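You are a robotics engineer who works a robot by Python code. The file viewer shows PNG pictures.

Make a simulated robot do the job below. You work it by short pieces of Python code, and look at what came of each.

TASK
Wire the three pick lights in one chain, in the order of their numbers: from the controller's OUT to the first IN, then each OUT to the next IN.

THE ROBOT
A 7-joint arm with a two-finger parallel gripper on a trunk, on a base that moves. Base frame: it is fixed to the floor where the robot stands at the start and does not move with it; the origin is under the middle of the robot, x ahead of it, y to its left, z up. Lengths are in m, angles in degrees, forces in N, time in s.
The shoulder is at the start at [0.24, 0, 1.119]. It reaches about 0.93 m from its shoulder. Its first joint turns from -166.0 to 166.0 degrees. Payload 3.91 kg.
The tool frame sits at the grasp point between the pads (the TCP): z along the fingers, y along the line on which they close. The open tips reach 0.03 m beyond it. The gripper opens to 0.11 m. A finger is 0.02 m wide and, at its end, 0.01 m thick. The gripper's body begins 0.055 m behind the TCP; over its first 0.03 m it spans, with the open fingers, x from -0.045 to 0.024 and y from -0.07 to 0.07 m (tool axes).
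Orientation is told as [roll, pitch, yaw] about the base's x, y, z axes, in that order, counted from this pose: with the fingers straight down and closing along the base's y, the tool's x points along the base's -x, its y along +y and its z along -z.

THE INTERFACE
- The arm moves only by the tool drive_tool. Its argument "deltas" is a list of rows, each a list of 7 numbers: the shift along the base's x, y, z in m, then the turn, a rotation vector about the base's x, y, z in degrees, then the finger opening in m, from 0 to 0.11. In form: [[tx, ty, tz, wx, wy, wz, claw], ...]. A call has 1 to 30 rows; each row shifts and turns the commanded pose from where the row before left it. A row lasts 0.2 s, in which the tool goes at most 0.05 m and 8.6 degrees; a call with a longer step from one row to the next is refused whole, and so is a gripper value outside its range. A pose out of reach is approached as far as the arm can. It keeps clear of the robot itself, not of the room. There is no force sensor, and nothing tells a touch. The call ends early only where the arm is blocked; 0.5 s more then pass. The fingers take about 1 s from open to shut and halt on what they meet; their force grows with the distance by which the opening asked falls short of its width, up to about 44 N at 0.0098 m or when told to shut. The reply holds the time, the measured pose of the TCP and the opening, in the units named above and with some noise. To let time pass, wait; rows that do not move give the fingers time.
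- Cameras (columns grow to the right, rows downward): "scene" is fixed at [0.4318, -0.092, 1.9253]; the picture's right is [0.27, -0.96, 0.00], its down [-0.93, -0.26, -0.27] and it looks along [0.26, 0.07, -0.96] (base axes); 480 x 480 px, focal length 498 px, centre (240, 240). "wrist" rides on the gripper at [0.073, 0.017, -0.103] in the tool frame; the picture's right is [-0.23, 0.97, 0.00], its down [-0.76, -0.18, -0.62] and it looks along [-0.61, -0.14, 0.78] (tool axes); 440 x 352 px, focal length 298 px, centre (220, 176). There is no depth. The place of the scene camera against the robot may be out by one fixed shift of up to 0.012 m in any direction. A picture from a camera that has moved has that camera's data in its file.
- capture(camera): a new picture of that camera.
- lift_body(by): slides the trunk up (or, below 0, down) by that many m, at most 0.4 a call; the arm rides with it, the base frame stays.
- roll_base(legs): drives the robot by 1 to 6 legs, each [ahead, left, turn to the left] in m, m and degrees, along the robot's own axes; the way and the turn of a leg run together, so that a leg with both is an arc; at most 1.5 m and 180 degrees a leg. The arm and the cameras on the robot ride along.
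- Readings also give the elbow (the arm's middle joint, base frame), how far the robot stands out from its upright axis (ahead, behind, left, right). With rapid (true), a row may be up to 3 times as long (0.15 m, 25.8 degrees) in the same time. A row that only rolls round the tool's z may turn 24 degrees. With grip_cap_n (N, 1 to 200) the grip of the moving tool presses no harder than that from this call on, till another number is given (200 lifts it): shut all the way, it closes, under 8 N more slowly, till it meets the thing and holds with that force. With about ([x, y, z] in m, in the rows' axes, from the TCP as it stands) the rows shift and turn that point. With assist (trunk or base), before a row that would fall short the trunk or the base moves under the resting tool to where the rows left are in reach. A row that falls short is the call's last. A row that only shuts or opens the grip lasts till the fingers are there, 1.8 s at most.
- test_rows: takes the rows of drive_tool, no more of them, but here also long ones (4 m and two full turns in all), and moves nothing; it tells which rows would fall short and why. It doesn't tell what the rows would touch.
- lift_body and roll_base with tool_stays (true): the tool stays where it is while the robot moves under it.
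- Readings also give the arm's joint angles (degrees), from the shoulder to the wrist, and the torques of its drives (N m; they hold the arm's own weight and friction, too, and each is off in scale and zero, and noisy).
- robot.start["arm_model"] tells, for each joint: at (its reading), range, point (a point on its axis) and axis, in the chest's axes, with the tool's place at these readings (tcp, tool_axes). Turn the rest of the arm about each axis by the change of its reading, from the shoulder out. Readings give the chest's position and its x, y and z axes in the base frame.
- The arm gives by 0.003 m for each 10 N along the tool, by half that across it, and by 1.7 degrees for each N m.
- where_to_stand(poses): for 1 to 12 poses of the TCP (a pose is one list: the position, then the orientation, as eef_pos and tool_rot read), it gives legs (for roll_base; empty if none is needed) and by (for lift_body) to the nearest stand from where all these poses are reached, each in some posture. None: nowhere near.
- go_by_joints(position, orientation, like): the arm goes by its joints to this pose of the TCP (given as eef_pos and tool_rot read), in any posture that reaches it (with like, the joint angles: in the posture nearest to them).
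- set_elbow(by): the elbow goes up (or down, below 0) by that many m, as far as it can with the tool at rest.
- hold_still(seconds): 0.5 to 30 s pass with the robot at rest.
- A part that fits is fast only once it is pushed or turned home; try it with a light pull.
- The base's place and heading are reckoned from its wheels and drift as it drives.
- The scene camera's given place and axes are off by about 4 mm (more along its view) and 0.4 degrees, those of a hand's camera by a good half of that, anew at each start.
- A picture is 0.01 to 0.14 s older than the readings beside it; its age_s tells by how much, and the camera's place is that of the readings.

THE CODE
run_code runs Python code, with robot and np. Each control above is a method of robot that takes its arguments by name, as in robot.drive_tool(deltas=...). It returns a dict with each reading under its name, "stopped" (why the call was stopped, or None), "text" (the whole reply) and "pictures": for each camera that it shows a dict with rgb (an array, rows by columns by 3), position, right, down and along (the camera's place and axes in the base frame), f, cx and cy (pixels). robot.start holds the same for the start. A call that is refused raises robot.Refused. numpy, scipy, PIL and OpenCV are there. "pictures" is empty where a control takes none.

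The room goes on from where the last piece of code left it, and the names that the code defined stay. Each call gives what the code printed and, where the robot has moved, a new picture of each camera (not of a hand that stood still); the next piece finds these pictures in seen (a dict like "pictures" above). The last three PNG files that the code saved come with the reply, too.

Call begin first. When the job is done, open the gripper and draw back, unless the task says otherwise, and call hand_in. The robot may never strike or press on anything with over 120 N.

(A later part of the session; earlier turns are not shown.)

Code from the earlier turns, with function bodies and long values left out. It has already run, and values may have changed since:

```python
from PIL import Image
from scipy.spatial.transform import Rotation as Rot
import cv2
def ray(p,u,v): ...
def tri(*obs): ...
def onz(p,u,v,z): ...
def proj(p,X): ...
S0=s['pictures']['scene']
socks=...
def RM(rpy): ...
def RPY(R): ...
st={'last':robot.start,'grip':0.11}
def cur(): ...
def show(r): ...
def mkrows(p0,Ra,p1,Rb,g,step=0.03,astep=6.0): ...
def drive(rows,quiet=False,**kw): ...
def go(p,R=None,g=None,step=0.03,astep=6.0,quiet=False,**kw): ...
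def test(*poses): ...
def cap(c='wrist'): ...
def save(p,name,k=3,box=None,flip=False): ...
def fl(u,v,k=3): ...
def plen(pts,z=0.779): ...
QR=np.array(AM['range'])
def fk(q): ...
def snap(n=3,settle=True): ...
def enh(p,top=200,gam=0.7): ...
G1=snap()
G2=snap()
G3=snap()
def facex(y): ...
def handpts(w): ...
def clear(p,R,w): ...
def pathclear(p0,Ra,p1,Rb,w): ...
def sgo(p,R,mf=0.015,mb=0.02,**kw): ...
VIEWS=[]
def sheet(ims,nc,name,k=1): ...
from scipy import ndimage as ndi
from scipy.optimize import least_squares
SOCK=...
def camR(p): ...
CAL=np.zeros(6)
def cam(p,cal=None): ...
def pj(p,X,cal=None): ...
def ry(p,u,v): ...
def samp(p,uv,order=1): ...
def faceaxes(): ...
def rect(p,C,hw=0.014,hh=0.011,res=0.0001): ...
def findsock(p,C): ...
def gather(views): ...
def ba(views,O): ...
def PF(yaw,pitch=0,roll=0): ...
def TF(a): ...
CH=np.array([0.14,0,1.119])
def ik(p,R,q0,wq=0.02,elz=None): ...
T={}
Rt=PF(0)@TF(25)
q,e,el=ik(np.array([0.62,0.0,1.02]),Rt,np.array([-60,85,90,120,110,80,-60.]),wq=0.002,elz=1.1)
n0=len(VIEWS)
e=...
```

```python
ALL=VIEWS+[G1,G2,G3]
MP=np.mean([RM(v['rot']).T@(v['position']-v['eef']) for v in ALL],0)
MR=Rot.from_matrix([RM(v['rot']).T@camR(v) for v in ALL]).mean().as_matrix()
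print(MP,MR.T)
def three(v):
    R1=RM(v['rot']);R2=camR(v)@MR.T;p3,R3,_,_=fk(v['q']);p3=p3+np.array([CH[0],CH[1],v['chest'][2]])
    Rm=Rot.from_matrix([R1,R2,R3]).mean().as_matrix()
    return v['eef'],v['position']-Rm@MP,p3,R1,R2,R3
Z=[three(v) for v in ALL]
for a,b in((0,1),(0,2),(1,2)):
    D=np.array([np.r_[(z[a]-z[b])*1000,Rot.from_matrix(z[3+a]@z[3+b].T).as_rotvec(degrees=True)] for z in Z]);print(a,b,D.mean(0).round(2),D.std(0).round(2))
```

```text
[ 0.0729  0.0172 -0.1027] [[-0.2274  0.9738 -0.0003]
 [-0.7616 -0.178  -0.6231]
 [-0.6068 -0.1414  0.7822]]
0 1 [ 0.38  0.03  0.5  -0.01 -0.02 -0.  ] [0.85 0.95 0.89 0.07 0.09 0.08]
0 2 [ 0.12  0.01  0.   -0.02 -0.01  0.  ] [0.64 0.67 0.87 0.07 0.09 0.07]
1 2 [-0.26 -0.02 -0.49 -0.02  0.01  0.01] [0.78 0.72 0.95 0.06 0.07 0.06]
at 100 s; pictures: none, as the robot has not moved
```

```python
MP=np.array([0.0733,0.01715,-0.1026])
def fuse(v):
    if 'tp' not in v:
        e,c,f,R1,R2,R3=three(v);W=np.array([[.27,.27,.4],[.2,.2,.3],[.53,.53,.3]])
        v['tp']=W[0]*e+W[1]*c+W[2]*f;v['tR']=Rot.from_matrix([R1,R2,R3]).mean().as_matrix()
    return v['tp'],v['tR']
def mount(cal=None):
    cal=CAL if cal is None else cal
    return MP+cal[:3],Rot.from_rotvec(cal[3:6]).as_matrix()@MR
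def toolpose(v,d=None):
    tp,tR=fuse(v);d=v.get('d',np.zeros(6)) if d is None else d
    return tp+d[:3],Rot.from_rotvec(d[3:]).as_matrix()@tR
def cam(p,cal=None,d=None):
    if 'eef' not in p: return p['position'],camR(p)
    tp,tR=toolpose(p,d);mp,mR=mount(cal)
    return tp+tR@mp,tR@mR
def pj(p,X,cal=None,d=None):
    o,R=cam(p,cal,d);q=(np.asarray(X)-o)@R
    return np.stack([p['cx']+p['f']*q[...,0]/q[...,2],p['cy']+p['f']*q[...,1]/q[...,2]],-1)
def findsock(p,C,tol=0.007):
    uv=pj(p,C)
    if not(15<uv[0]<425 and 12<uv[1]<240): return None
    for it in range(2):
        im,X=rect(p,C,*((0.018,0.016) if it==0 else (0.011,0.008)));g=im[...,2]
        bg=np.percentile(g,80);dk=np.percentile(g,5 if it==0 else 15);m=g<(bg+dk)/2
        lab,n=ndi.label(m);best=None
        for i in range(1,n+1):
            m=lab==i
            if m.sum()<4000: continue
            m=ndi.binary_fill_holes(m)
            if m[0].any() or m[-1].any() or m[:,0].any() or m[:,-1].any(): continue
            ys,xs=np.nonzero(m);w=xs.std()*12**.5*0.1;h=ys.std()*12**.5*0.1
            if 10.5<w<14.5 and 7<h<11 and m.sum()/100>0.9*w*h: best=(X[m].mean(0),w,h)
        if best is None: return None
        C=best[0]
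    return pj(p,C),C,best[1],best[2]
def ba(views,O):
    ks=list(SOCK);nv=len(views)
    def res(x):
        D=x[30:].reshape(-1,6)
        r=[(pj(views[i],x[6+3*ks.index(k):9+3*ks.index(k)],x[:6],D[i])-uv)/0.1 for i,k,uv,w,h in O]
        return np.r_[np.concatenate(r),x[:3]/0.0025,x[3:6]/0.005,(D/np.array([.0004]*3+[.0007]*3)).ravel()]
    x0=np.r_[CAL,np.concatenate([SOCK[k] for k in ks]),np.zeros(6*nv)]
    so=least_squares(res,x0,x_scale=0.001,max_nfev=8);cov=np.linalg.inv(so.jac.T@so.jac)
    print('chi2',2*so.cost,'dof',len(so.fun)-len(x0),'cal',so.x[:3]*1000,np.degrees(so.x[3:6]),'sd',np.sqrt(np.diag(cov))[:12]*1000)
    return so,{k:so.x[6+3*j:9+3*j] for j,k in enumerate(ks)}
O=gather(VIEWS);so,S=ba(VIEWS,O)
print(len(O));print(so.x[30:].reshape(-1,6)*1000)
for k in S:print(k,S[k])
```

```text
chi2 37.691005783206336 dof 82 cal [ 2.015  -1.8587 -2.7674] [ 0.0489 -0.0567 -0.0187] sd [0.3817 0.4597 0.5637 2.2488 1.1494 1.2459 0.3916 0.2315 0.3561 0.3753 0.1967 0.3543]
53
[[-0.1411  0.0461 -0.1058 -0.1406  0.037   0.0451]
 [-0.0659 -0.3359  0.045  -0.0492 -0.0074 -0.0875]
 [ 0.0118  0.4005 -0.3825  0.1779  0.1187  0.0425]
 [-0.0747 -0.7199  0.1789 -0.1307 -0.0462 -0.2169]
 [ 0.2024 -0.274   0.0227  0.022  -0.021  -0.1019]
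 [ 0.0293  0.1457  0.044   0.0361 -0.0253  0.0677]
 [ 0.2518  0.1505 -0.3     0.0178  0.0587  0.0448]
 [-0.2894 -0.3229 -0.2779  0.0179  0.0969 -0.1383]
 [ 0.0168  0.4389  0.0223  0.0406 -0.0068  0.105 ]
 [ 0.0027  0.289  -0.5591  0.0344  0.1621  0.0883]
 [ 0.2645  0.1872  0.3481 -0.0186 -0.1122  0.0849]
 [ 0.0626 -0.1086  0.3358 -0.0058 -0.1035 -0.0235]
 [-0.1624  0.071   0.2904 -0.106  -0.0766  0.0387]
 [ 0.2718  0.0974  0.1406 -0.1256 -0.0657  0.1454]
 [-0.0669 -0.2041 -0.1644  0.1098  0.0578 -0.0878]
 [-0.1671 -0.2613 -0.1135 -0.0085  0.033  -0.0782]
 [-0.0379 -0.0505 -0.437   0.0249  0.1002 -0.036 ]
 [-0.1248 -0.0558  0.4257  0.0155 -0.0765  0.01  ]
 [ 0.     -0.      0.     -0.     -0.      0.    ]
 [-0.0426  0.0358 -0.2665  0.1148  0.0661 -0.0756]
 [ 0.066   0.5552 -0.0701 -0.0601  0.0033  0.2831]
 [-0.2056 -0.1049  0.1448  0.0073 -0.0294 -0.0386]
 [ 0.0938 -0.1614 -0.1476  0.0362  0.0285 -0.1193]
 [-0.0749  0.6257  0.1619 -0.0041 -0.0288  0.1873]
 [ 0.1944 -0.2041  0.0809  0.0408 -0.0303 -0.1552]
 [-0.0206 -0.4304  0.4868 -0.0491 -0.0826 -0.0849]
 [ 0.006   0.1909  0.0966 -0.049  -0.025   0.1069]]
1in [0.9255 0.4504 0.8935]
1out [0.9283 0.3704 0.8934]
2in [0.9345 0.1905 0.8939]
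2out [0.9374 0.1108 0.8938]
net [ 0.9439 -0.0694  0.8943]
cout [ 0.9469 -0.1489  0.8943]
3in [ 0.9535 -0.329   0.8938]
3out [ 0.9563 -0.4085  0.8937]
at 100 s; pictures: none, as the robot has not moved
```

```python
CAL=so.x[:6].copy();SOCK=S;TH=np.radians(2.05)
OFF={'1in':0,'1out':0.08,'2in':0.26,'2out':0.34,'net':0.52,'cout':0.60,'3in':0.78,'3out':0.86}
O=gather(VIEWS);print(len(O),np.mean([o[3:] for o in O],0))
def sk(x,k): return x[6:9]+OFF[k]*np.array([np.sin(x[9]),-np.cos(x[9]),0])
def res(x):
    D=x[10:].reshape(-1,6)
    r=[(pj(VIEWS[i],sk(x,k),x[:6],D[i])-uv)/0.07 for i,k,uv,w,h in O]
    return np.r_[np.concatenate(r),x[:3]/0.0025,x[3:6]/0.005,(D/np.array([.00035]*3+[.0007]*3)).ravel()]
x0=np.r_[CAL,SOCK['1in'],TH,np.zeros(6*len(VIEWS))]
so=least_squares(res,x0,x_scale=0.001,max_nfev=8);cov=np.linalg.inv(so.jac.T@so.jac)
print('chi2',2*so.cost,'dof',len(so.fun)-len(x0),'cal',so.x[:3]*1000,np.degrees(so.x[3:6]),so.x[6:9],np.degrees(so.x[9]),'sd',np.sqrt(np.diag(cov))[:10]*1000)
CAL=so.x[:6].copy();TH=so.x[9];SOCK={k:sk(so.x,k) for k in OFF}
def facex(y): return SOCK['1in'][0]+(SOCK['1in'][1]-y)*np.tan(TH)
def pjt(X,cal=None):
    mp,mR=mount(cal);q=(np.asarray(X)-mp)@mR;return np.stack([220+298.3*q[...,0]/q[...,2],176+298.3*q[...,1]/q[...,2]],-1)
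v=VIEWS[-1];k=5
im=cv2.resize(enh(v)[60:200,80:380],None,fx=k,fy=k,interpolation=cv2.INTER_CUBIC)
for sy in(-1,1):
    P=pjt([[-.01,sy*.0549,0],[-.01,sy*.0549,.03],[.01,sy*.0549,.03],[.01,sy*.0549,0]]);print(P)
    cv2.polylines(im,[((P-[80,60])*k-0.5).round().astype(np.int32)],False,(255,0,0),1)
Image.fromarray(im).save('a.png')
```

```text
55 [12.7078  8.7318]
chi2 65.65020144568533 dof 106 cal [ 2.3782 -1.7452 -3.0228] [ 0.097  -0.0806 -0.075 ] [0.9252 0.4505 0.8937] 2.134450812698734 sd [0.1729 0.1827 0.3341 0.7216 0.83   0.4258 0.268  0.073  0.2235 0.2653]
[[118.8881 199.9636]
 [133.0442 163.3605]
 [117.6039 133.2431]
 [ 99.4154 167.8786]]
[[354.0123 158.1796]
 [333.4708 124.257 ]
 [333.6936  87.4023]
 [356.4182 117.4645]]
at 100 s; pictures: a.png
```

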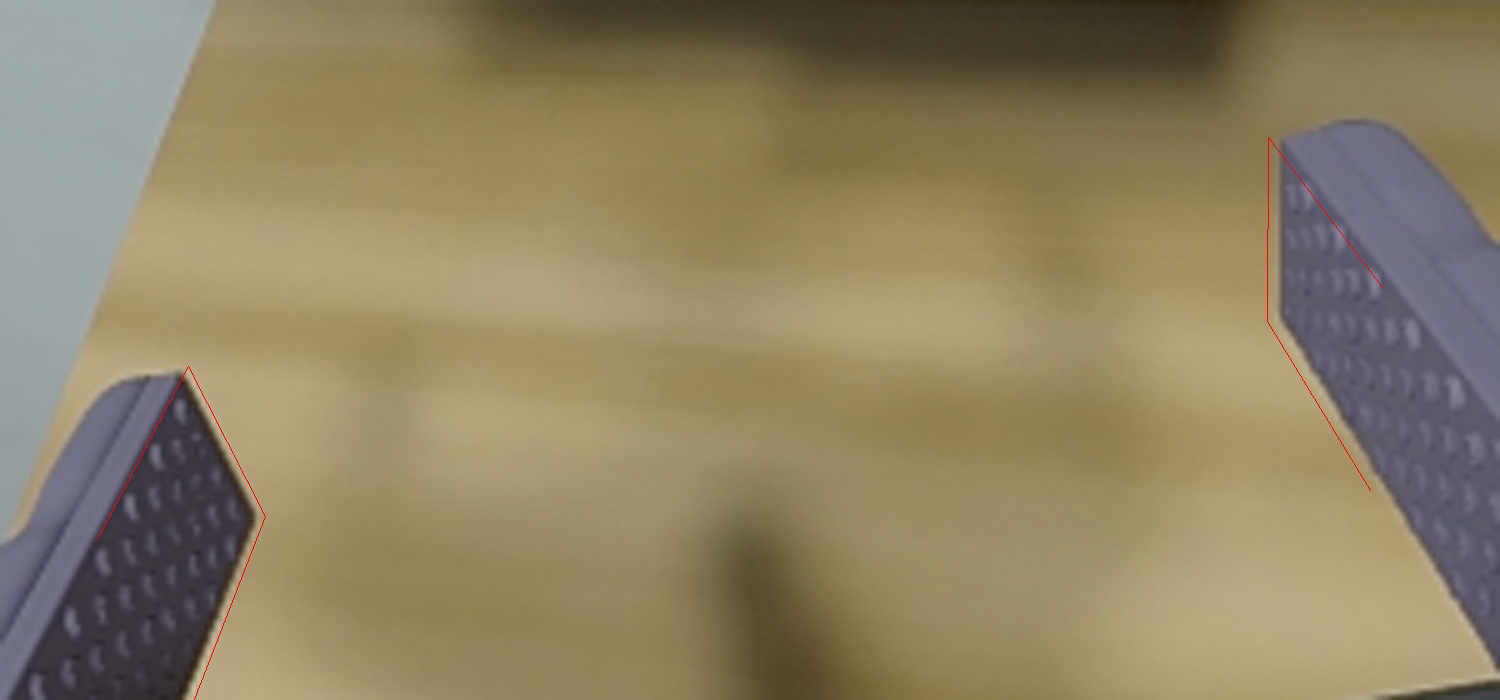

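```python
YV=[]
sgo([0.78,0.44,0.90],PF(40)@TF(45),quiet=True)
for p,R in [([0.76,0.46,0.83],PF(90)@TF(45)),([0.76,0.47,0.825],PF(90)@TF(10)),([0.75,0.47,0.825],PF(30)@TF(45)),([0.755,0.47,0.825],PF(10)@TF(5)),([0.76,0.47,0.83],PF(90,0,25)@TF(40))]:
    try:
        sgo(p,R,quiet=True);YV.append(snap());print(p,st['last']['joint angles'],st['last']['elbow'])
    except Exception as e: print(p,e)
sheet([enh(v)[0:220,80:360] for v in YV],3,'a.png',2)
```

```text
[0.76, 0.46, 0.83] [-67.4, 80.3, 100.2, 71.3, 140.9, 84.9, -102.9] [0.4083, 0.3136, 1.0614]
[0.76, 0.47, 0.825] [-64.4, 78.3, 84.2, 48.8, 112.1, 84.0, -75.2] [0.4215, 0.3028, 1.0546]
[0.75, 0.47, 0.825] clearance [0.0134 0.0571]
[0.755, 0.47, 0.825] [-66.7, 79.0, 84.8, 46.6, 100.5, 81.3, 10.4] [0.4121, 0.3114, 1.0619]
[0.76, 0.47, 0.83] clearance [-0.0009  0.0374]
at 110 s; pictures: scene, wrist, a.png
```

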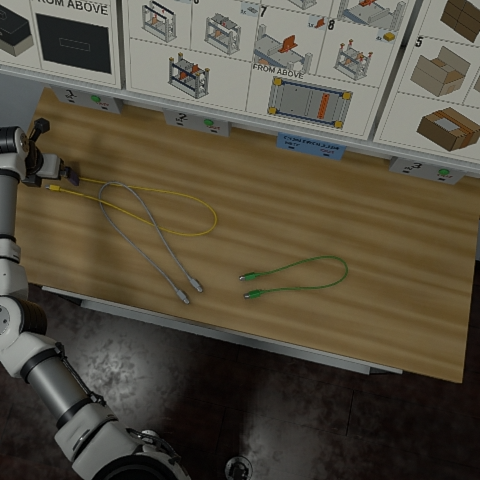

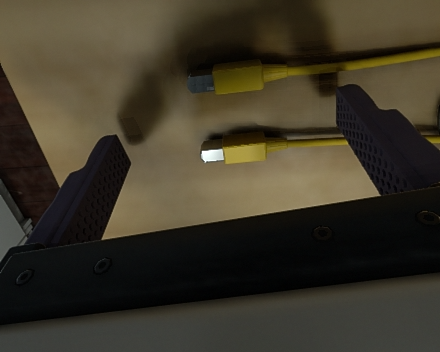

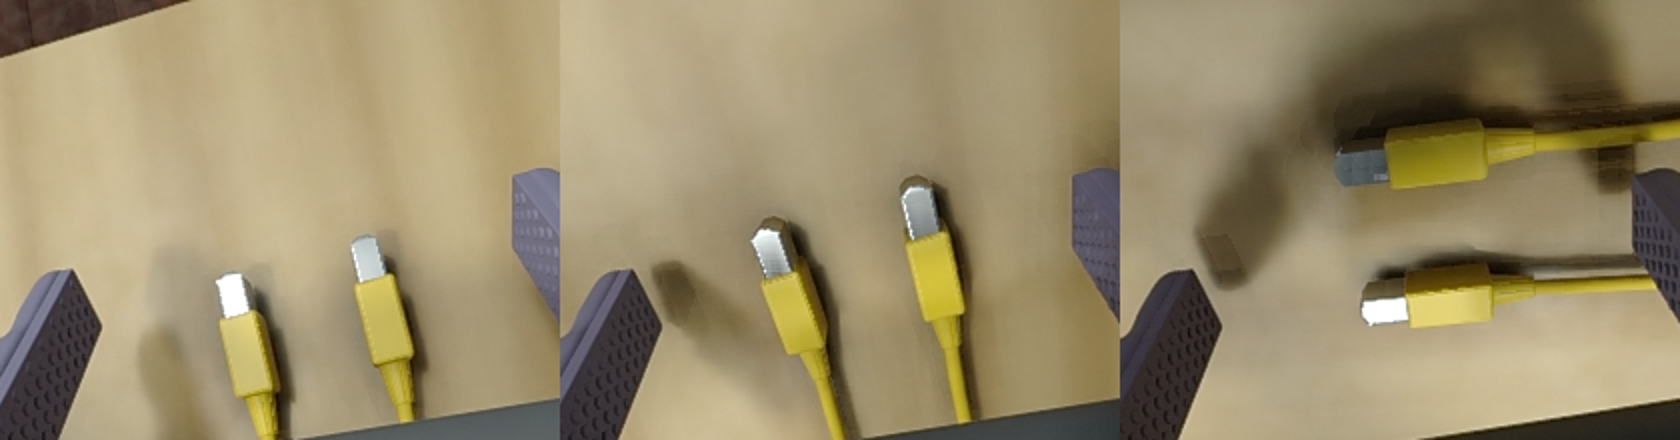

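```python
def zoom(p,box,name,k=8,lines=None,top=200,gam=0.8):
    x0,y0,x1,y1=box
    im=cv2.resize(enh(p,top,gam)[y0:y1,x0:x1],None,fx=k,fy=k,interpolation=cv2.INTER_CUBIC)
    for L in (lines or []):
        cv2.polylines(im,[(((np.array(L)-[x0,y0])*k-0.5)*16).round().astype(np.int32)],False,(255,0,0),1,cv2.LINE_AA,4)
    if name: Image.fromarray(im).save(name)
    return im
zoom(YV[1],(160,80,300,200),'a.png',10)
zoom(YV[2],(175,50,305,175),'b.png',10)
zoom(G3,(165,15,305,150),'c.png',10)
```

```text
at 110 s; pictures: a.png, b.png, c.png
```

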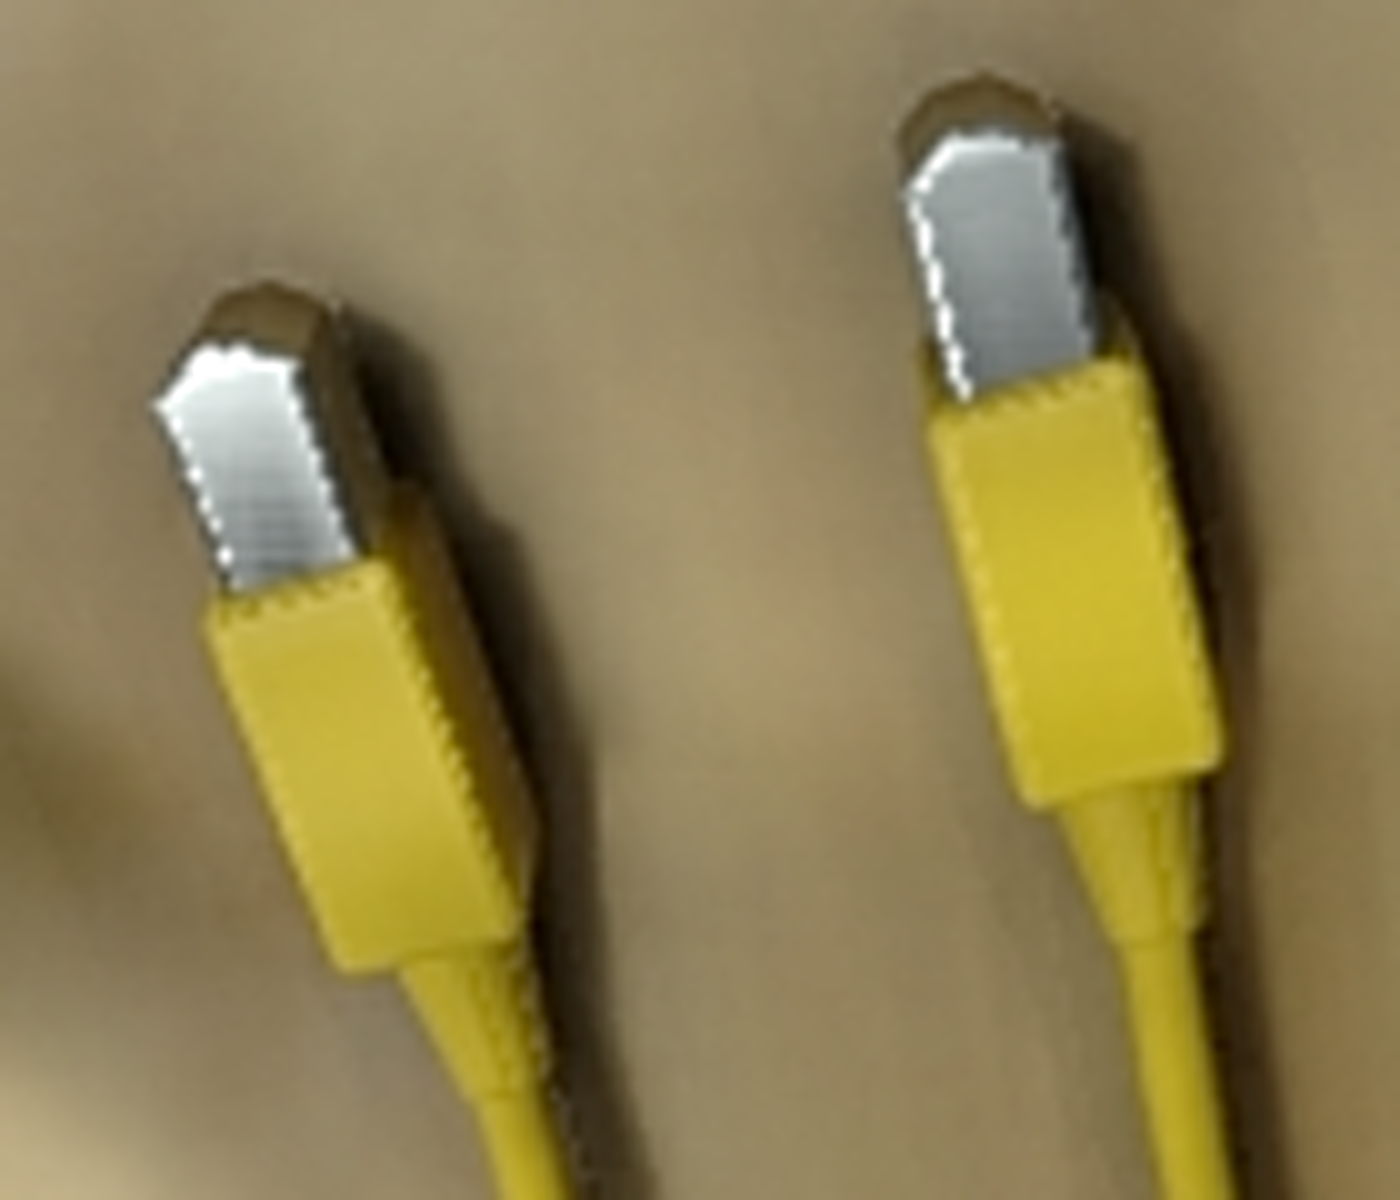

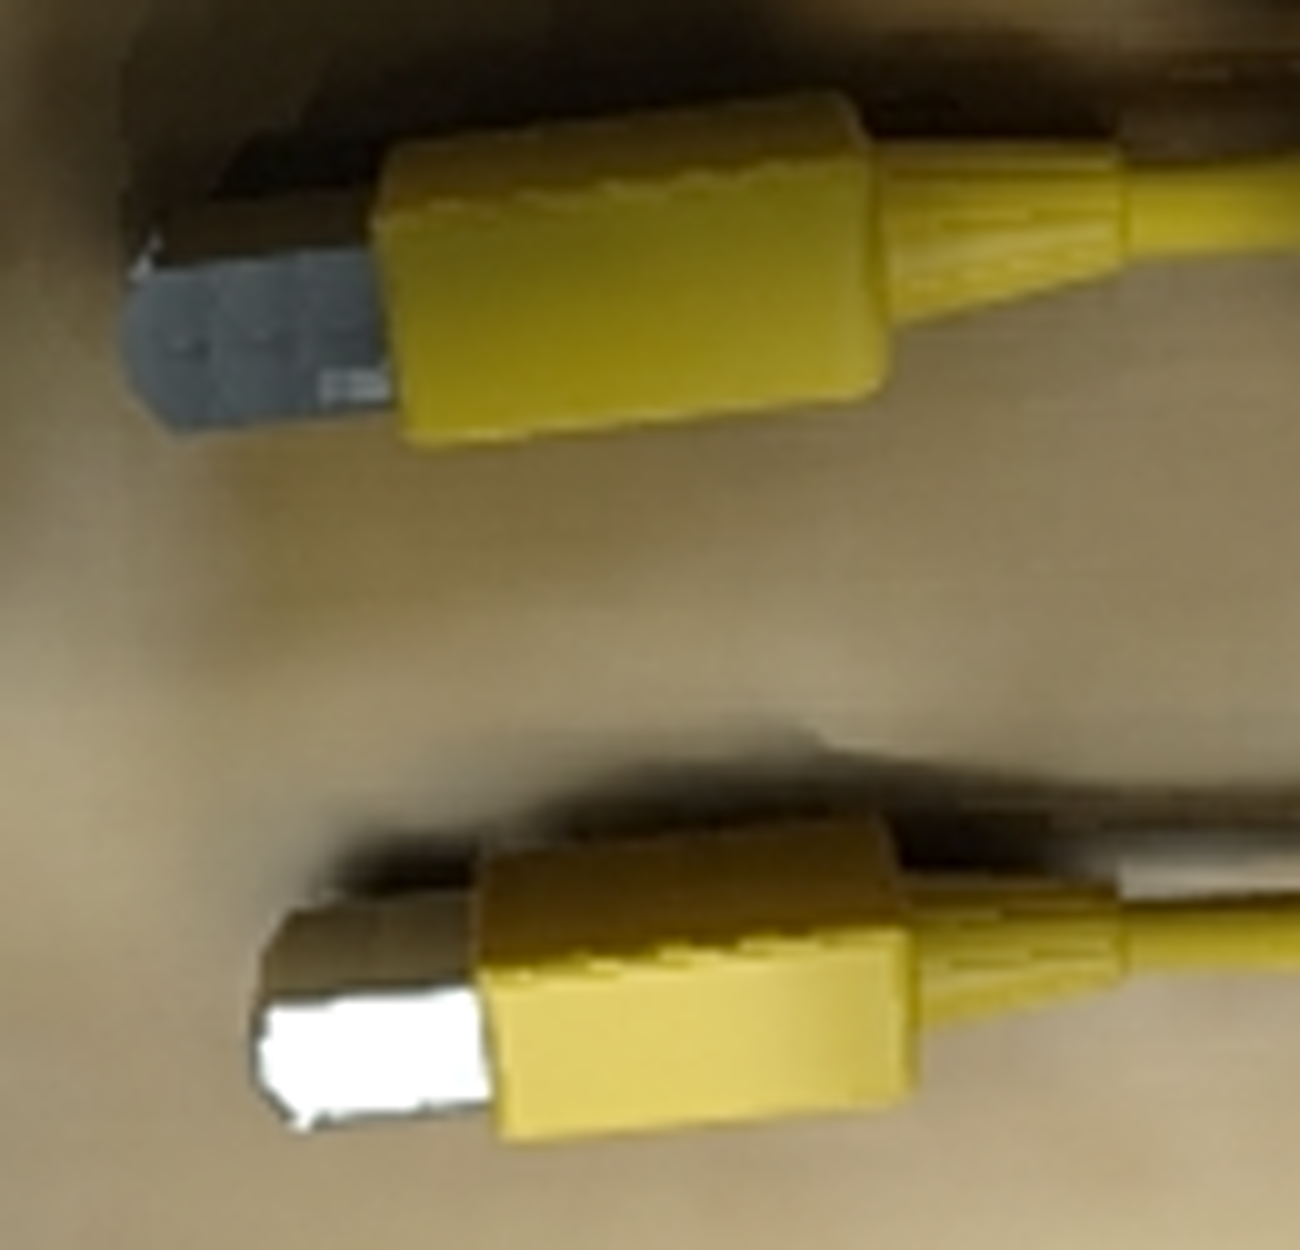

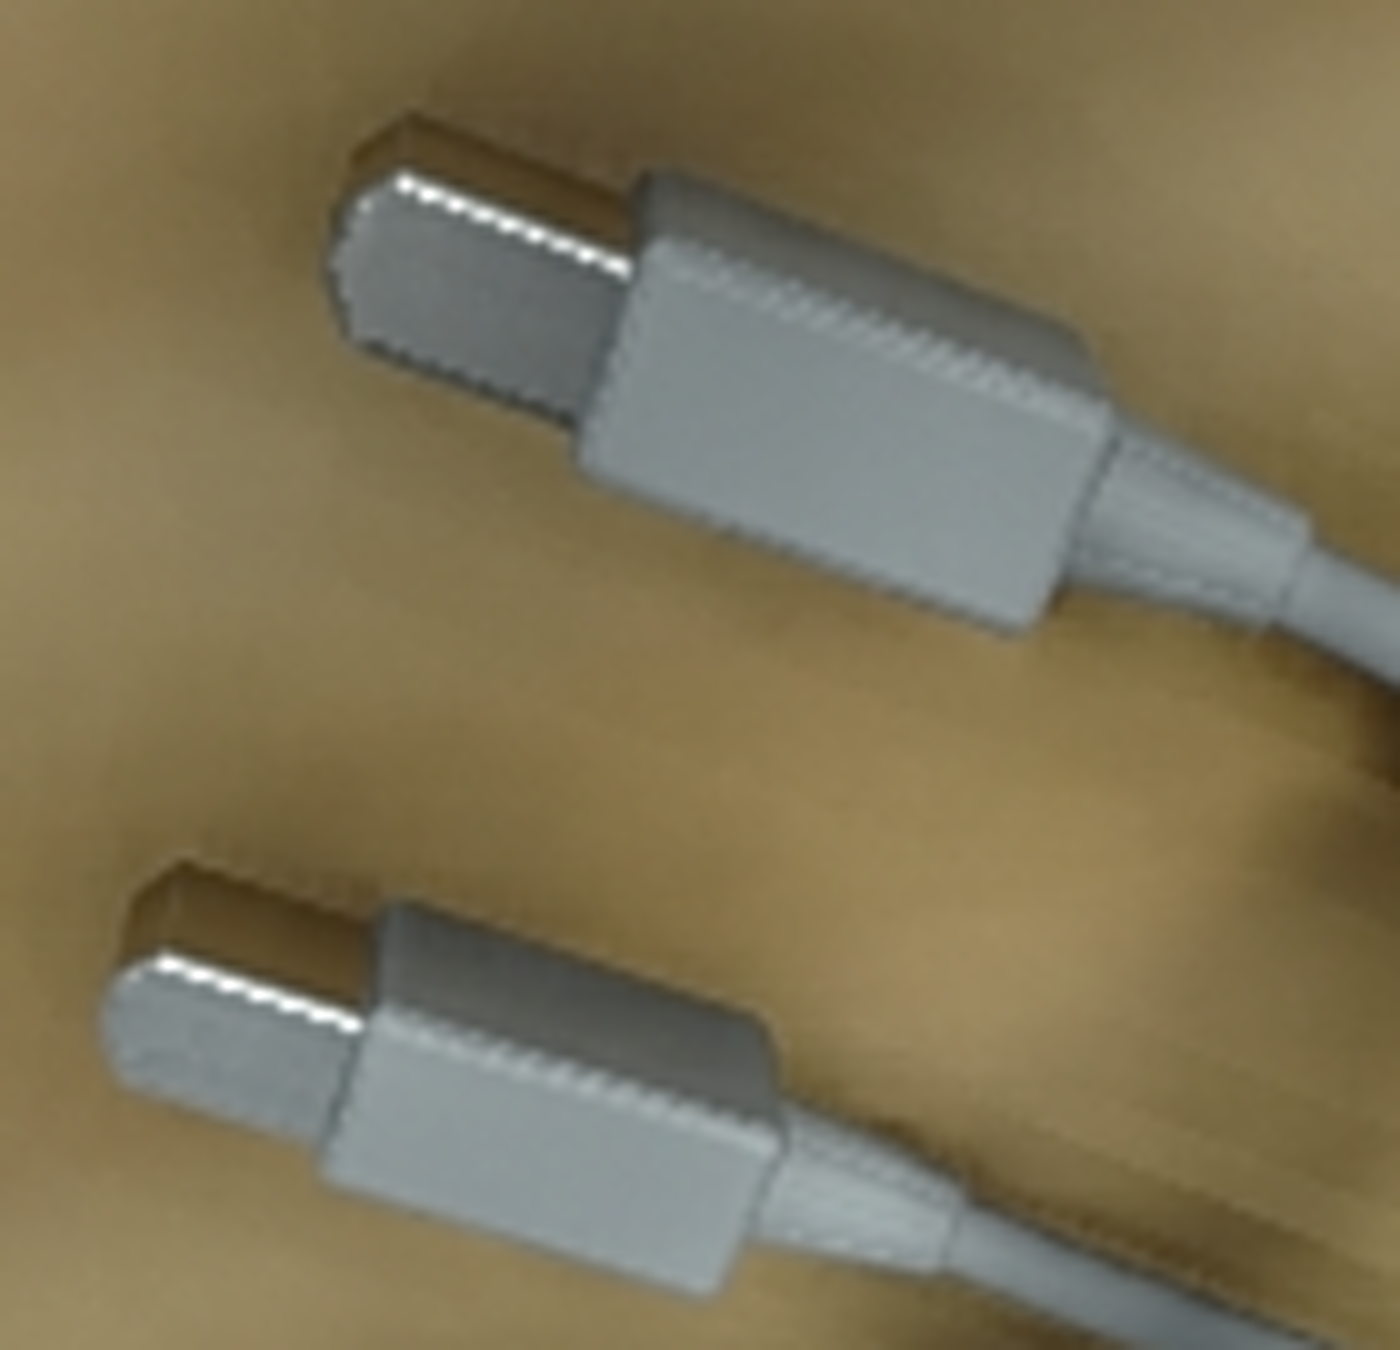

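```python
def tri2(*obs):
    A=np.zeros((3,3));b=np.zeros(3);rs=[]
    for p,u,v in obs:
        o,d=ry(p,u,v);M=np.eye(3)-np.outer(d,d);A+=M;b+=M@o;rs.append((o,M))
    x=np.linalg.solve(A,b)
    return x,[round(float(np.linalg.norm(M@(x-o)))*1000,2) for o,M in rs]
C={'y1':{'FL':((928,420),(403,450)),'FR':((1140,360),(372,212)),'RR':((1228,762),(870,155)),'RL':((1022,812),(888,392)),'nL':((905,192),(175,435)),'nR':((1060,140),(140,272))},
   'y2':{'FL':((200,615),(500,1145)),'FR':((388,560),(476,975)),'RR':((530,930),(910,930)),'RL':((338,980),(915,1095)),'bFR':((420,490),(480,848)),'bRR':((540,830),(885,805)),'nL':((152,405),(300,1132)),'nR':((303,360),(270,1000))}}
for n in C:
    for k,(a,b) in C[n].items(): print(n,k,tri2((YV[1],160+a[0]/10,80+a[1]/10),(YV[2],175+b[0]/10,50+b[1]/10)))
```

```text
y1 FL (array([0.7751, 0.4744, 0.7945]), [0.3, 0.3])
y1 FR (array([0.7862, 0.4751, 0.7938]), [0.22, 0.22])
y1 RR (array([0.7878, 0.452 , 0.7944]), [0.25, 0.25])
y1 RL (array([0.7764, 0.4508, 0.7935]), [0.25, 0.25])
y1 nL (array([0.7759, 0.4856, 0.7929]), [0.37, 0.37])
y1 nR (array([0.7838, 0.4865, 0.7927]), [0.38, 0.38])
y2 FL (array([0.7352, 0.4715, 0.7941]), [0.35, 0.35])
y2 FR (array([0.7458, 0.4723, 0.7938]), [0.37, 0.37])
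y2 RR (array([0.748 , 0.4492, 0.7943]), [0.58, 0.58])
y2 RL (array([0.7366, 0.4481, 0.7933]), [0.03, 0.03])
y2 bFR (array([0.7466, 0.4718, 0.7807]), [0.23, 0.23])
y2 bRR (array([0.7479, 0.4486, 0.7796]), [0.02, 0.02])
y2 nL (array([0.7356, 0.4828, 0.7927]), [0.37, 0.37])
y2 nR (array([0.7442, 0.4836, 0.7929]), [0.25, 0.25])
at 110 s; pictures: none, as the robot has not moved
```

```python
ZT=0.7795
zoom(G2,(150,90,285,190),'a.png',10)
zoom(G1,(140,12,285,155),'b.png',9)
zoom(G3,(0,150,55,210),'c.png',12)
```

```text
at 110 s; pictures: a.png, b.png, c.png
```

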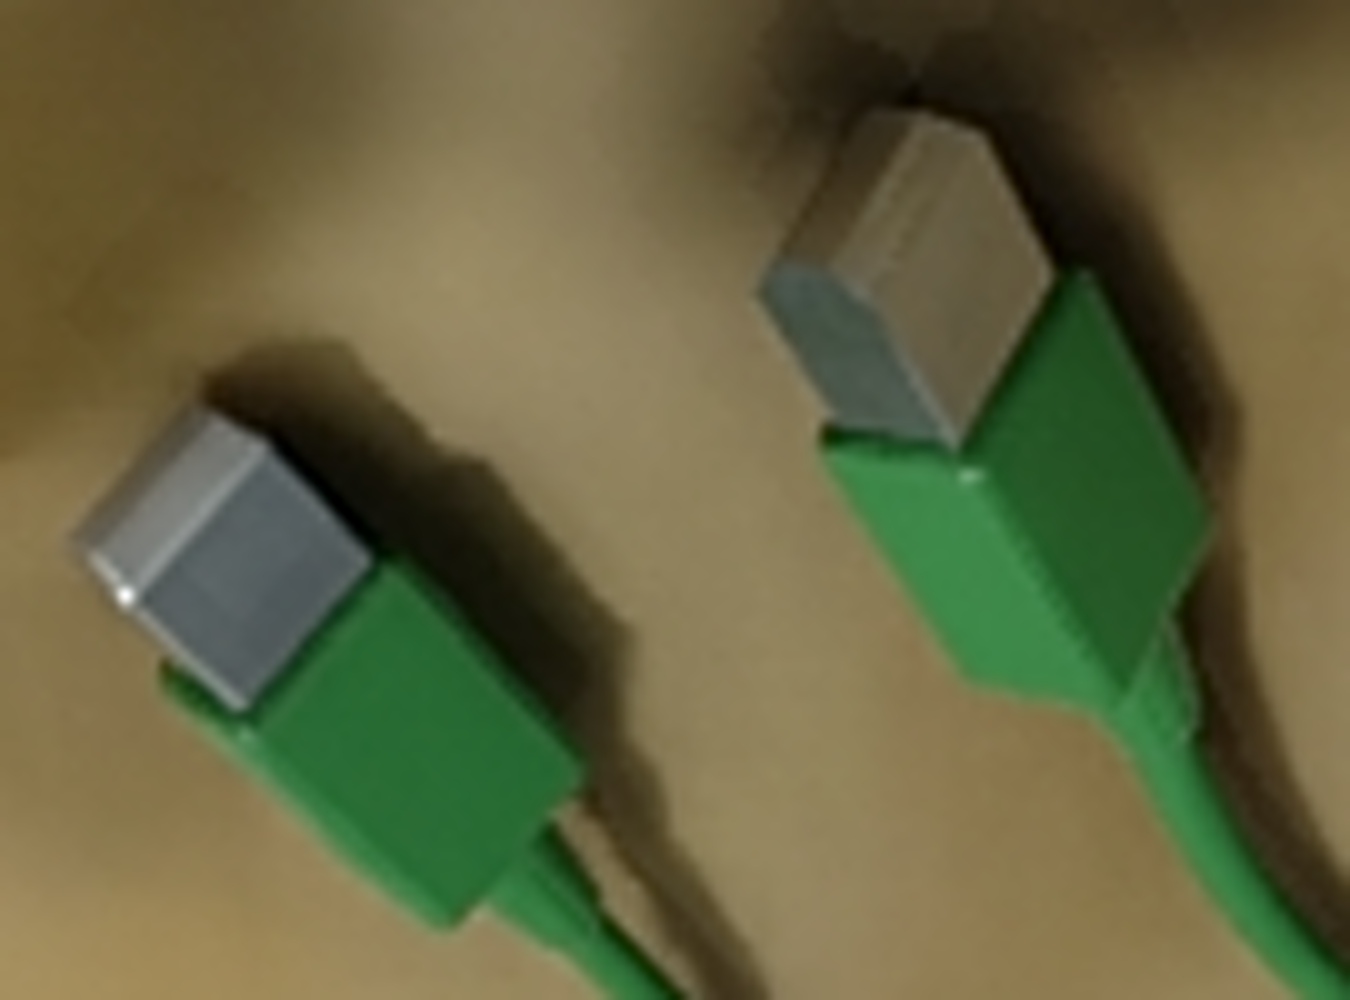

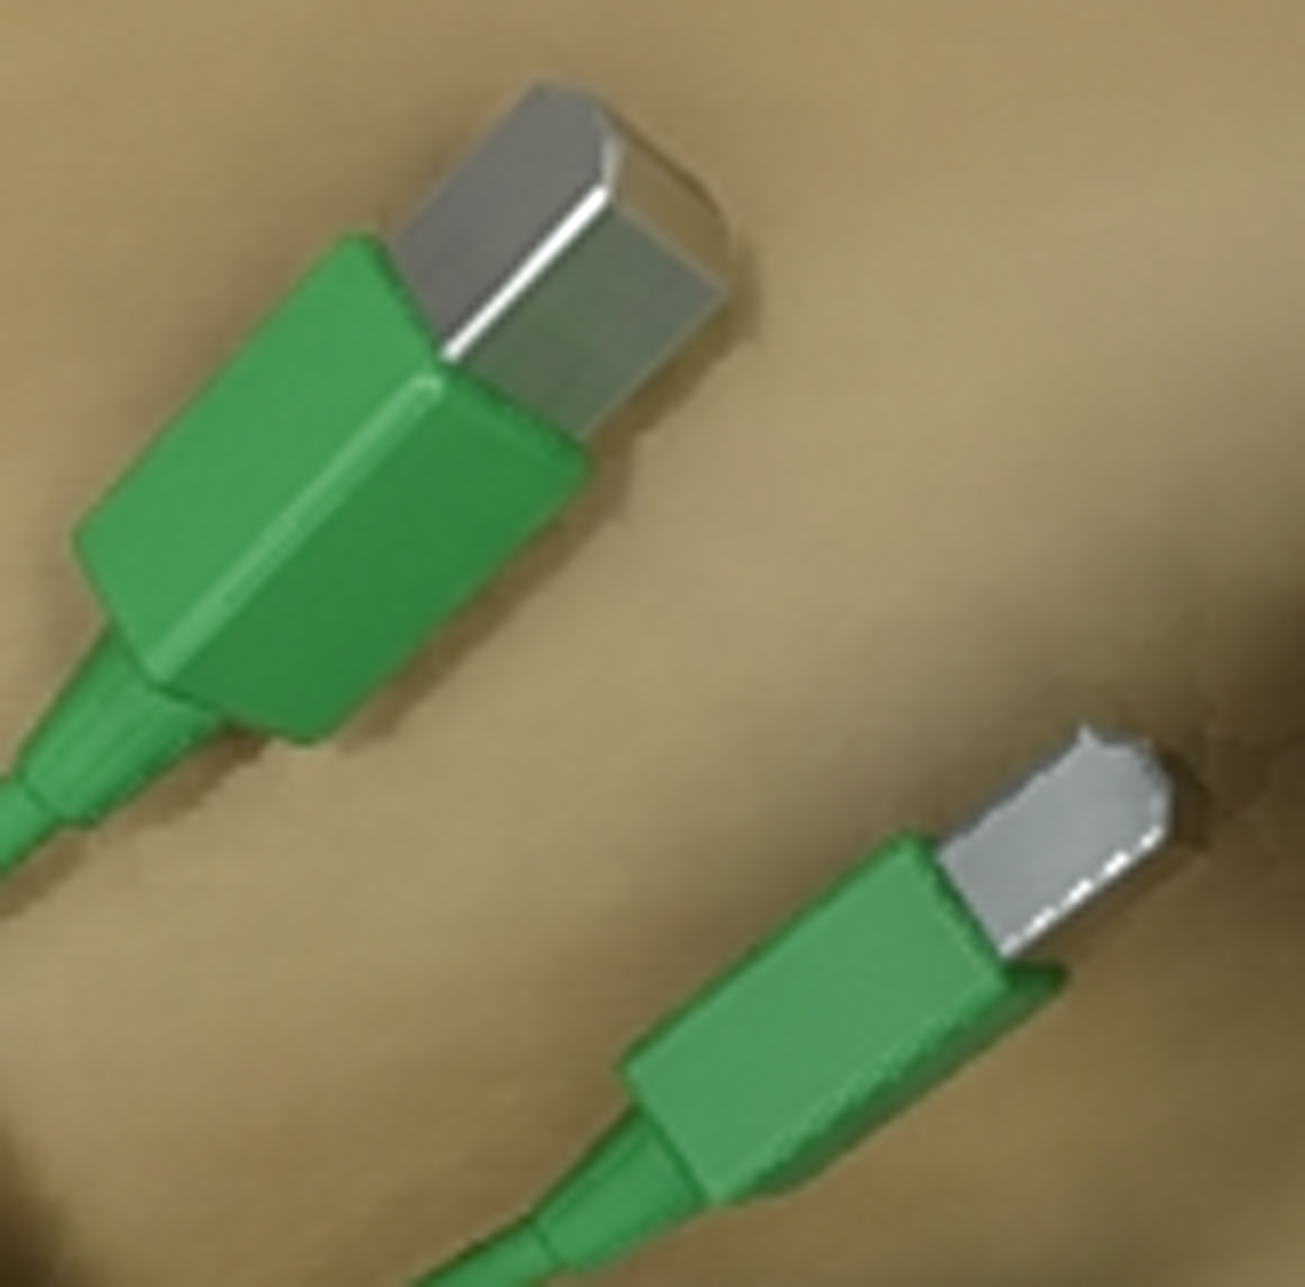

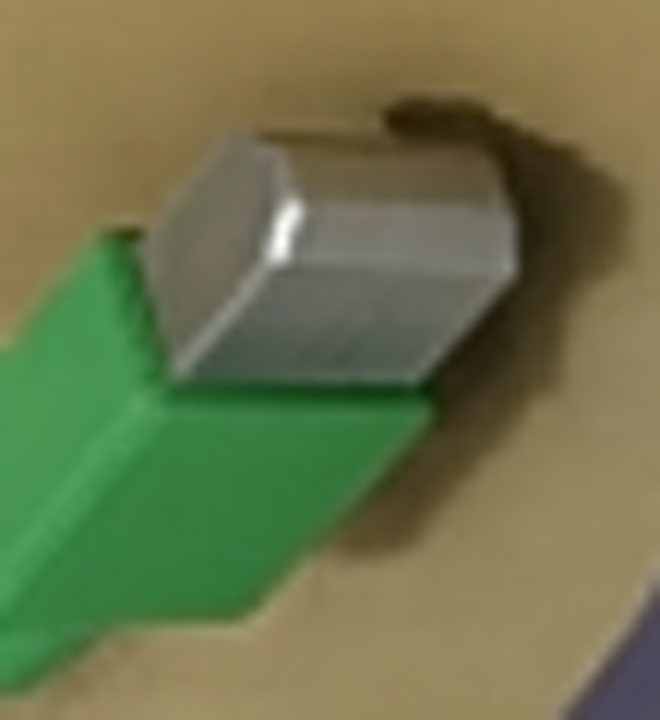

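```python
YW=np.degrees(TH)
def allik(p,R,elzs=(1.1,),ch=None):
    out=[]
    az=-np.degrees(np.arctan2(p[1],p[0]-0.24))
    for side in(1,-1):
        for j5 in(-90,90):
            for j6 in(-60,60):
                for j7 in(-90,90):
                    q,e,el=ik(p,R,np.array([az-45*side,88,90*side,90,j5,j6,j7],float),wq=0.001,elz=1.1)
                    if e<0.5 and abs(el[2]-1.1)<0.02 and not any(np.abs(q-o).max()<8 for o in out): out.append(q)
    return out
for roll in(90,):
    Rp=PF(YW,0,roll)
    for k in('cout','1in','1out','2in','2out','3in'):
        p=SOCK[k]+Rp@np.array([-0.03,0,0.02])
        for q in allik(p,Rp@TF(50)): print(roll,k,q.round(0))
for k in('y','green','grey'):
    for q in allik(*T[k]): print(k,q.round(0))
```

```text
90 cout [   6.   91.  133.   63.  -32. -101.  142.]
90 cout [  6.  91. 133.  63. 148. 101. -38.]
90 cout [  54.   91. -133.   63. -122.  -53.  131.]
90 cout [  54.   91. -133.   63.   58.   53.  -49.]
90 1in [-59.  90. 129.  72.  12. -59. 136.]
90 1in [  -1.   90. -129.   72.  -37.  -43.   60.]
90 1in [  -1.   90. -129.   72.  143.   43. -120.]
90 1out [-57.  90. 126.  81.   9. -69. 141.]
90 1out [  12.   90. -126.   81.  -45.  -42.   60.]
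90 1out [  12.   90. -126.   81.  135.   42. -120.]
90 2in [-42.  90. 125.  89.   0. -89. 145.]
90 2in [  35.   90. -125.   89.  -70.  -37.   74.]
90 2in [  35.   90. -125.   89.  110.   37. -106.]
90 2out [-33.  90. 125.  88.  -5. -96. 145.]
90 2out [  44.   90. -125.   88.  -85.  -35.   87.]
90 2out [  44.   90. -125.   88.   95.   35.  -93.]
y [-62.  90. 118.  72. -50. -77.  65.]
y [ -62.   90.  118.   72.  130.   77. -115.]
y [   3.   90. -118.   72.  -35.   24.  -59.]
y [   3.   90. -118.   72.  145.  -24.  121.]
green [ -19.   89.  116.   97.  -91. -112.   -6.]
green [  73.   89. -116.   97.  -41.   67. -105.]
green [  73.   89. -116.   97.  139.  -67.   76.]
grey [ -72.   89.  116.   98. -134.  -78.  -66.]
grey [-72.  89. 116.  98.  46.  78. 114.]
grey [  20.   89. -116.   98.  -77.  109. -158.]
grey [  20.   89. -116.   98.  103. -109.   22.]
at 110 s; pictures: none, as the robot has not moved
```

```python
sgo([0.72,0.40,0.92],PF(10)@TF(10),quiet=True)
sgo([0.62,0.30,1.0],PF(10)@TF(15))
Rt=PF(90)@TF(15);pp=np.array([0.60,0.3,1.0])
q,e,el=ik(pp,Rt,np.array([-80,85,90,100,-80,-80,70.]),wq=0.002,elz=1.1);print(q,e,el,RPY(Rt))
r=robot.go_by_joints(position=list(map(float,pp)),orientation=list(map(float,RPY(Rt))),like=list(map(float,q)));st['last']=r;show(r)
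# scene calibration
obs=[(SOCK[k],np.array(socks[k])/3) for k in SOCK]
obs+=[(np.array([0.7814,0.463,0.787]),np.array([178,519])/3),(np.array([0.7418,0.460,0.787]),np.array([164,565])/3)]
for nm,uvw,uvs in[('g1',(165+850/10,15+420/10),(545,886)),('g2',(165+560/10,15+1110/10),(584,851))]:
    o,d=ry(G3,*uvw);X=o+d*(0.788-o[2])/d[2];print(nm,X);obs.append((X,np.array(uvs)/3))
def scam(x): return S0['position']+x[:3],Rot.from_rotvec(x[3:]).as_matrix()@camR(S0)
def spj(X,x=None):
    o,R=scam(SC if x is None else x);q=(np.asarray(X)-o)@R;return np.stack([240+498*q[...,0]/q[...,2],240+498*q[...,1]/q[...,2]],-1)
so=least_squares(lambda x:np.r_[np.concatenate([(spj(X,x)-uv)/0.4 for X,uv in obs]),x[:3]/0.008,x[3:]/0.007],np.zeros(6),x_scale=0.001);SC=so.x;print(SC,so.fun.round(1))
def sonz(u,v,z):
    o,R=scam(SC);d=R@np.array([(u-240)/498,(v-240)/498,1]);return o+d*(z-o[2])/d[2]
def top(p=None,name='top.png',z=0.783):
    p=p or cap('scene')
    xs=np.arange(1.0,0.45,-0.001);ys=np.arange(0.65,-0.65,-0.001)
    X=np.stack(np.broadcast_arrays(xs[:,None],ys[None,:],z),-1)
    im=(np.clip(samp(p,spj(X),3)/170,0,1)**0.85*255).astype(np.uint8).copy()
    for y in np.arange(-0.6,0.61,0.1):
        u=int(round((0.65-y)*1000));cv2.putText(im,f'{y:.1f}',(u-12,545),0,0.45,(255,255,255),1)
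        for x in np.arange(0.5,1.0,0.1):
            v=int(round((1.0-x)*1000));cv2.drawMarker(im,(u,v),(255,255,255),0,6,1)
    for x in np.arange(0.5,1.0,0.1):cv2.putText(im,f'{x:.1f}',(0,int((1-x)*1000)+4),0,0.45,(255,255,255),1)
    Image.fromarray(im).save(name)
top(S0)
```

```text
t 113.5 pos [0.6185, 0.303, 0.9987] rot [0.0, 15.3, -169.8] w 0.1098 stop None
   q [-97.9, 85.4, 74.7, 115.1, 94.5, 92.2, -26.1] tau [-0.22, 14.83, -9.59, -0.36, 0.03, -0.25, 0.08] elbow [0.2249, 0.3596, 1.0961] chest [0.1397, 0.0003, 1.1174]
[ -90.5396   85.5158   74.8825  115.5454  -77.8612 -111.3129   69.8993] 4.181276710420539e-05 [0.2706 0.3599 1.1   ] [  0.  15. -90.]
t 116.9 pos [0.6845, 0.2284, 1.0021] rot [76.4, 22.2, -103.8] w 0.1098 stop the arm was blocked (arm near the robot's body); the commanded pose is now the measured one
   q [-114.4, 68.9, 94.8, 130.4, 125.6, 23.6, -83.6] tau [0.47, 11.43, -9.08, 2.93, 0.01, -1.2, 0.07] elbow [0.1335, 0.318, 0.9942] chest [0.1407, -0.0005, 1.1283]
g1 [0.5724 0.0888 0.788 ]
g2 [0.6056 0.067  0.788 ]
[-0.0034  0.0078 -0.0067 -0.0037 -0.0023 -0.0059] [-1.2 -0.3 -0.8 -1.1 -0.2 -0.2  0.7 -0.5 -0.4  0.5  0.2 -0.1  0.1  0.4 -0.2  0.2  1.3  1.3  1.4  0.2 -0.8 -0.5 -0.1  0.3 -0.4  1.  -0.8 -0.5 -0.3 -0.8]
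at 117 s; pictures: scene, wrist, top.png
```

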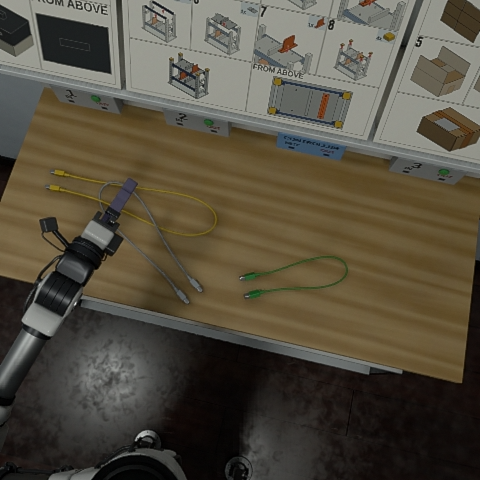

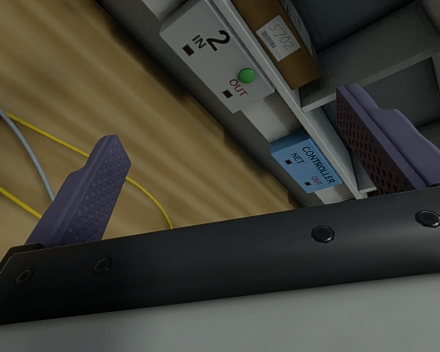

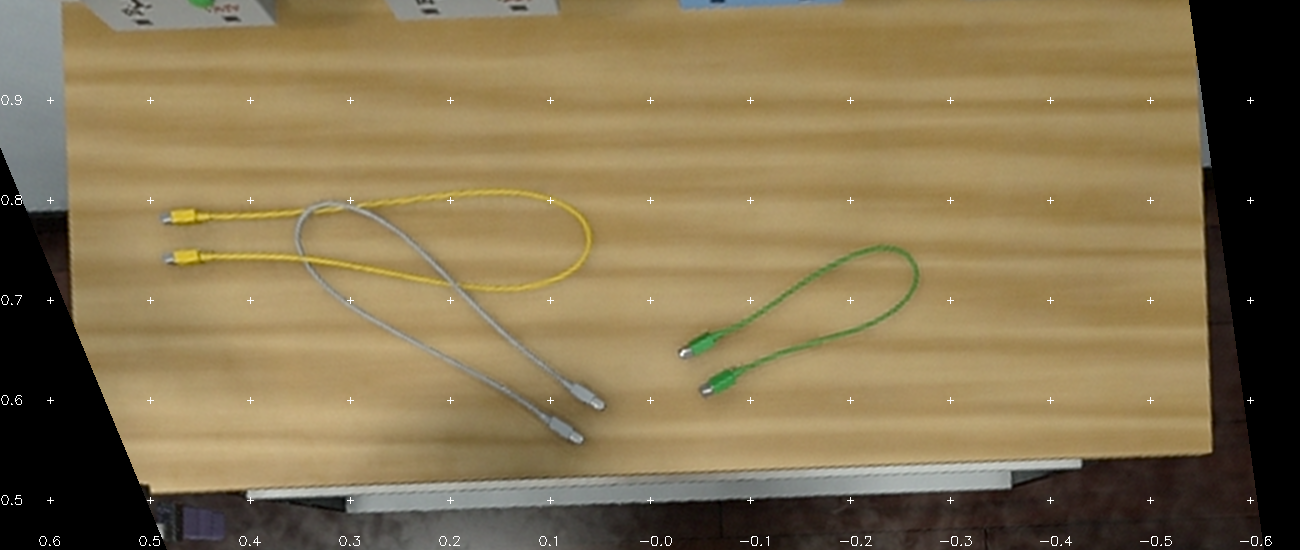

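```python
p0,Ra=cur()
sgo([0.72,0.10,1.02],Ra)
Rt=PF(30)@TF(35);pp=np.array([0.70,0.10,1.02])
q,e,el=ik(pp,Rt,np.array([-70,85,90,110,-50,-80,100.]),wq=0.002,elz=1.1);print(q,e,el,RPY(Rt))
try:
    r=robot.go_by_joints(position=list(map(float,pp)),orientation=list(map(float,RPY(Rt))),like=list(map(float,q)));st['last']=r;show(r)
except robot.Refused as e: print(e)
```

```text
t 118.4 pos [0.718, 0.0996, 1.0212] rot [76.2, 22.2, -103.9] w 0.1098 stop None
   q [-97.1, 53.5, 87.6, 139.9, 150.3, 48.9, -99.3] tau [0.06, 9.44, -7.33, 3.81, 0.53, -1.03, 0.13] elbow [0.2371, 0.2912, 0.9077] chest [0.1394, 0.0008, 1.1201]
[ -70.1736   85.6106   75.9129  130.22    -60.021  -101.1917   97.7245] 4.182246295795905e-05 [0.3941 0.3267 1.1   ] [   0.   35. -150.]
t 124.1 pos [0.6996, 0.0996, 1.0198] rot [-0.1, 35.0, -150.1] w 0.1098 stop None
   q [-71.1, 89.3, 77.8, 130.3, -62.0, -97.9, 95.8] tau [-0.52, 12.82, -9.01, -0.41, 0.64, 0.11, -0.04] elbow [0.3929, 0.3324, 1.1209] chest [0.1403, 0.0007, 1.1191]
at 124 s; pictures: scene, wrist
```

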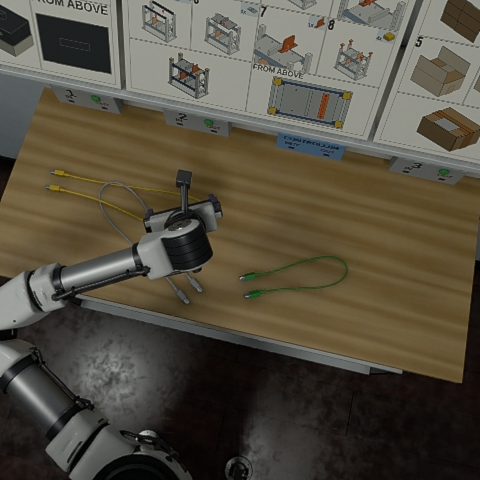

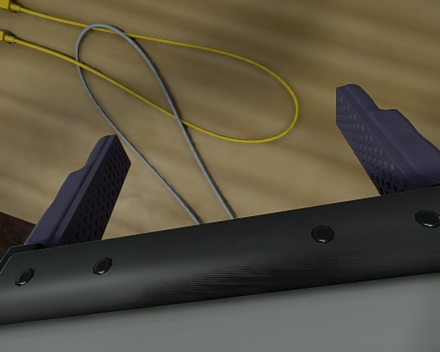

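```python
sgo([0.74,0.28,0.92],PF(100)@TF(5),g=0.03,quiet=True)
sgo([0.765,0.353,0.84],[0,0,0])
v=snap()
o=[pj(v,[[0.755,0.353+s*0.015,0.785],[0.775,0.353+s*0.015,0.785]]) for s in(-1,1)]
zoom(v,(60,0,380,230),'a.png',4,o)
```

```text
Traceback (most recent call last):
  File "code29", line 3, in <module>
    sgo([0.765,0.353,0.84],[0,0,0])
    ~~~^^^^^^^^^^^^^^^^^^^^^^^^^^^^
  File "code13", line 30, in sgo
    if c[0]<mf or c[1]<mb: raise Exception(f'clearance {c}')
                           ^^^^^^^^^^^^^^^^^^^^^^^^^^^^^^^^^
Exception: clearance [0.0305 0.0162]
at 127 s; pictures: scene, wrist
```

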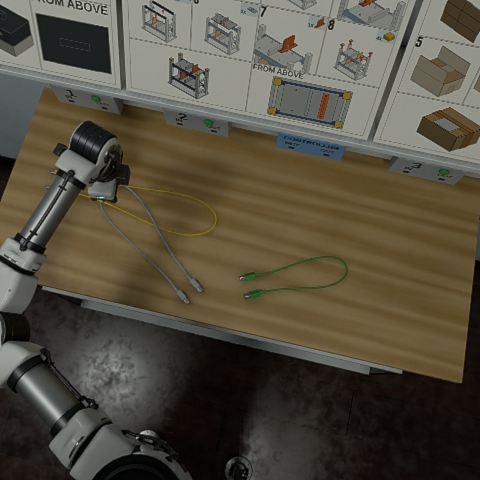

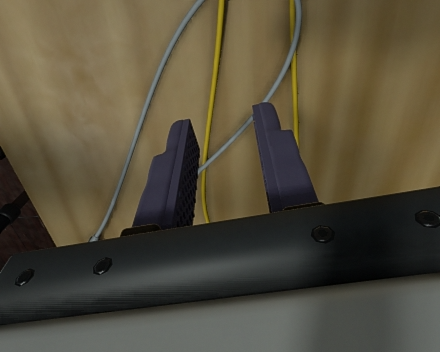

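```python
sgo([0.735,0.33,0.86],[0,0,0],quiet=True)
sgo([0.765,0.353,0.835],[0,0,0])
v=snap()
o=[pj(v,[[0.755,0.353+s*0.015,0.785],[0.775,0.353+s*0.015,0.785]]) for s in(-1,1)]
zoom(v,(60,0,380,230),'a.png',4,o)
```

```text
t 131.3 pos [0.7656, 0.3536, 0.8359] rot [0.1, 0.1, 0.1] w 0.0298 stop None
   q [-66.9, 73.8, 78.2, 67.1, -70.2, -94.3, 2.1] tau [0.08, 19.49, -8.35, 2.68, 0.06, 0.03, -0.03] elbow [0.4094, 0.3076, 1.0264] chest [0.1406, 0.0006, 1.1205]
at 132 s; pictures: scene, wrist, a.png
```

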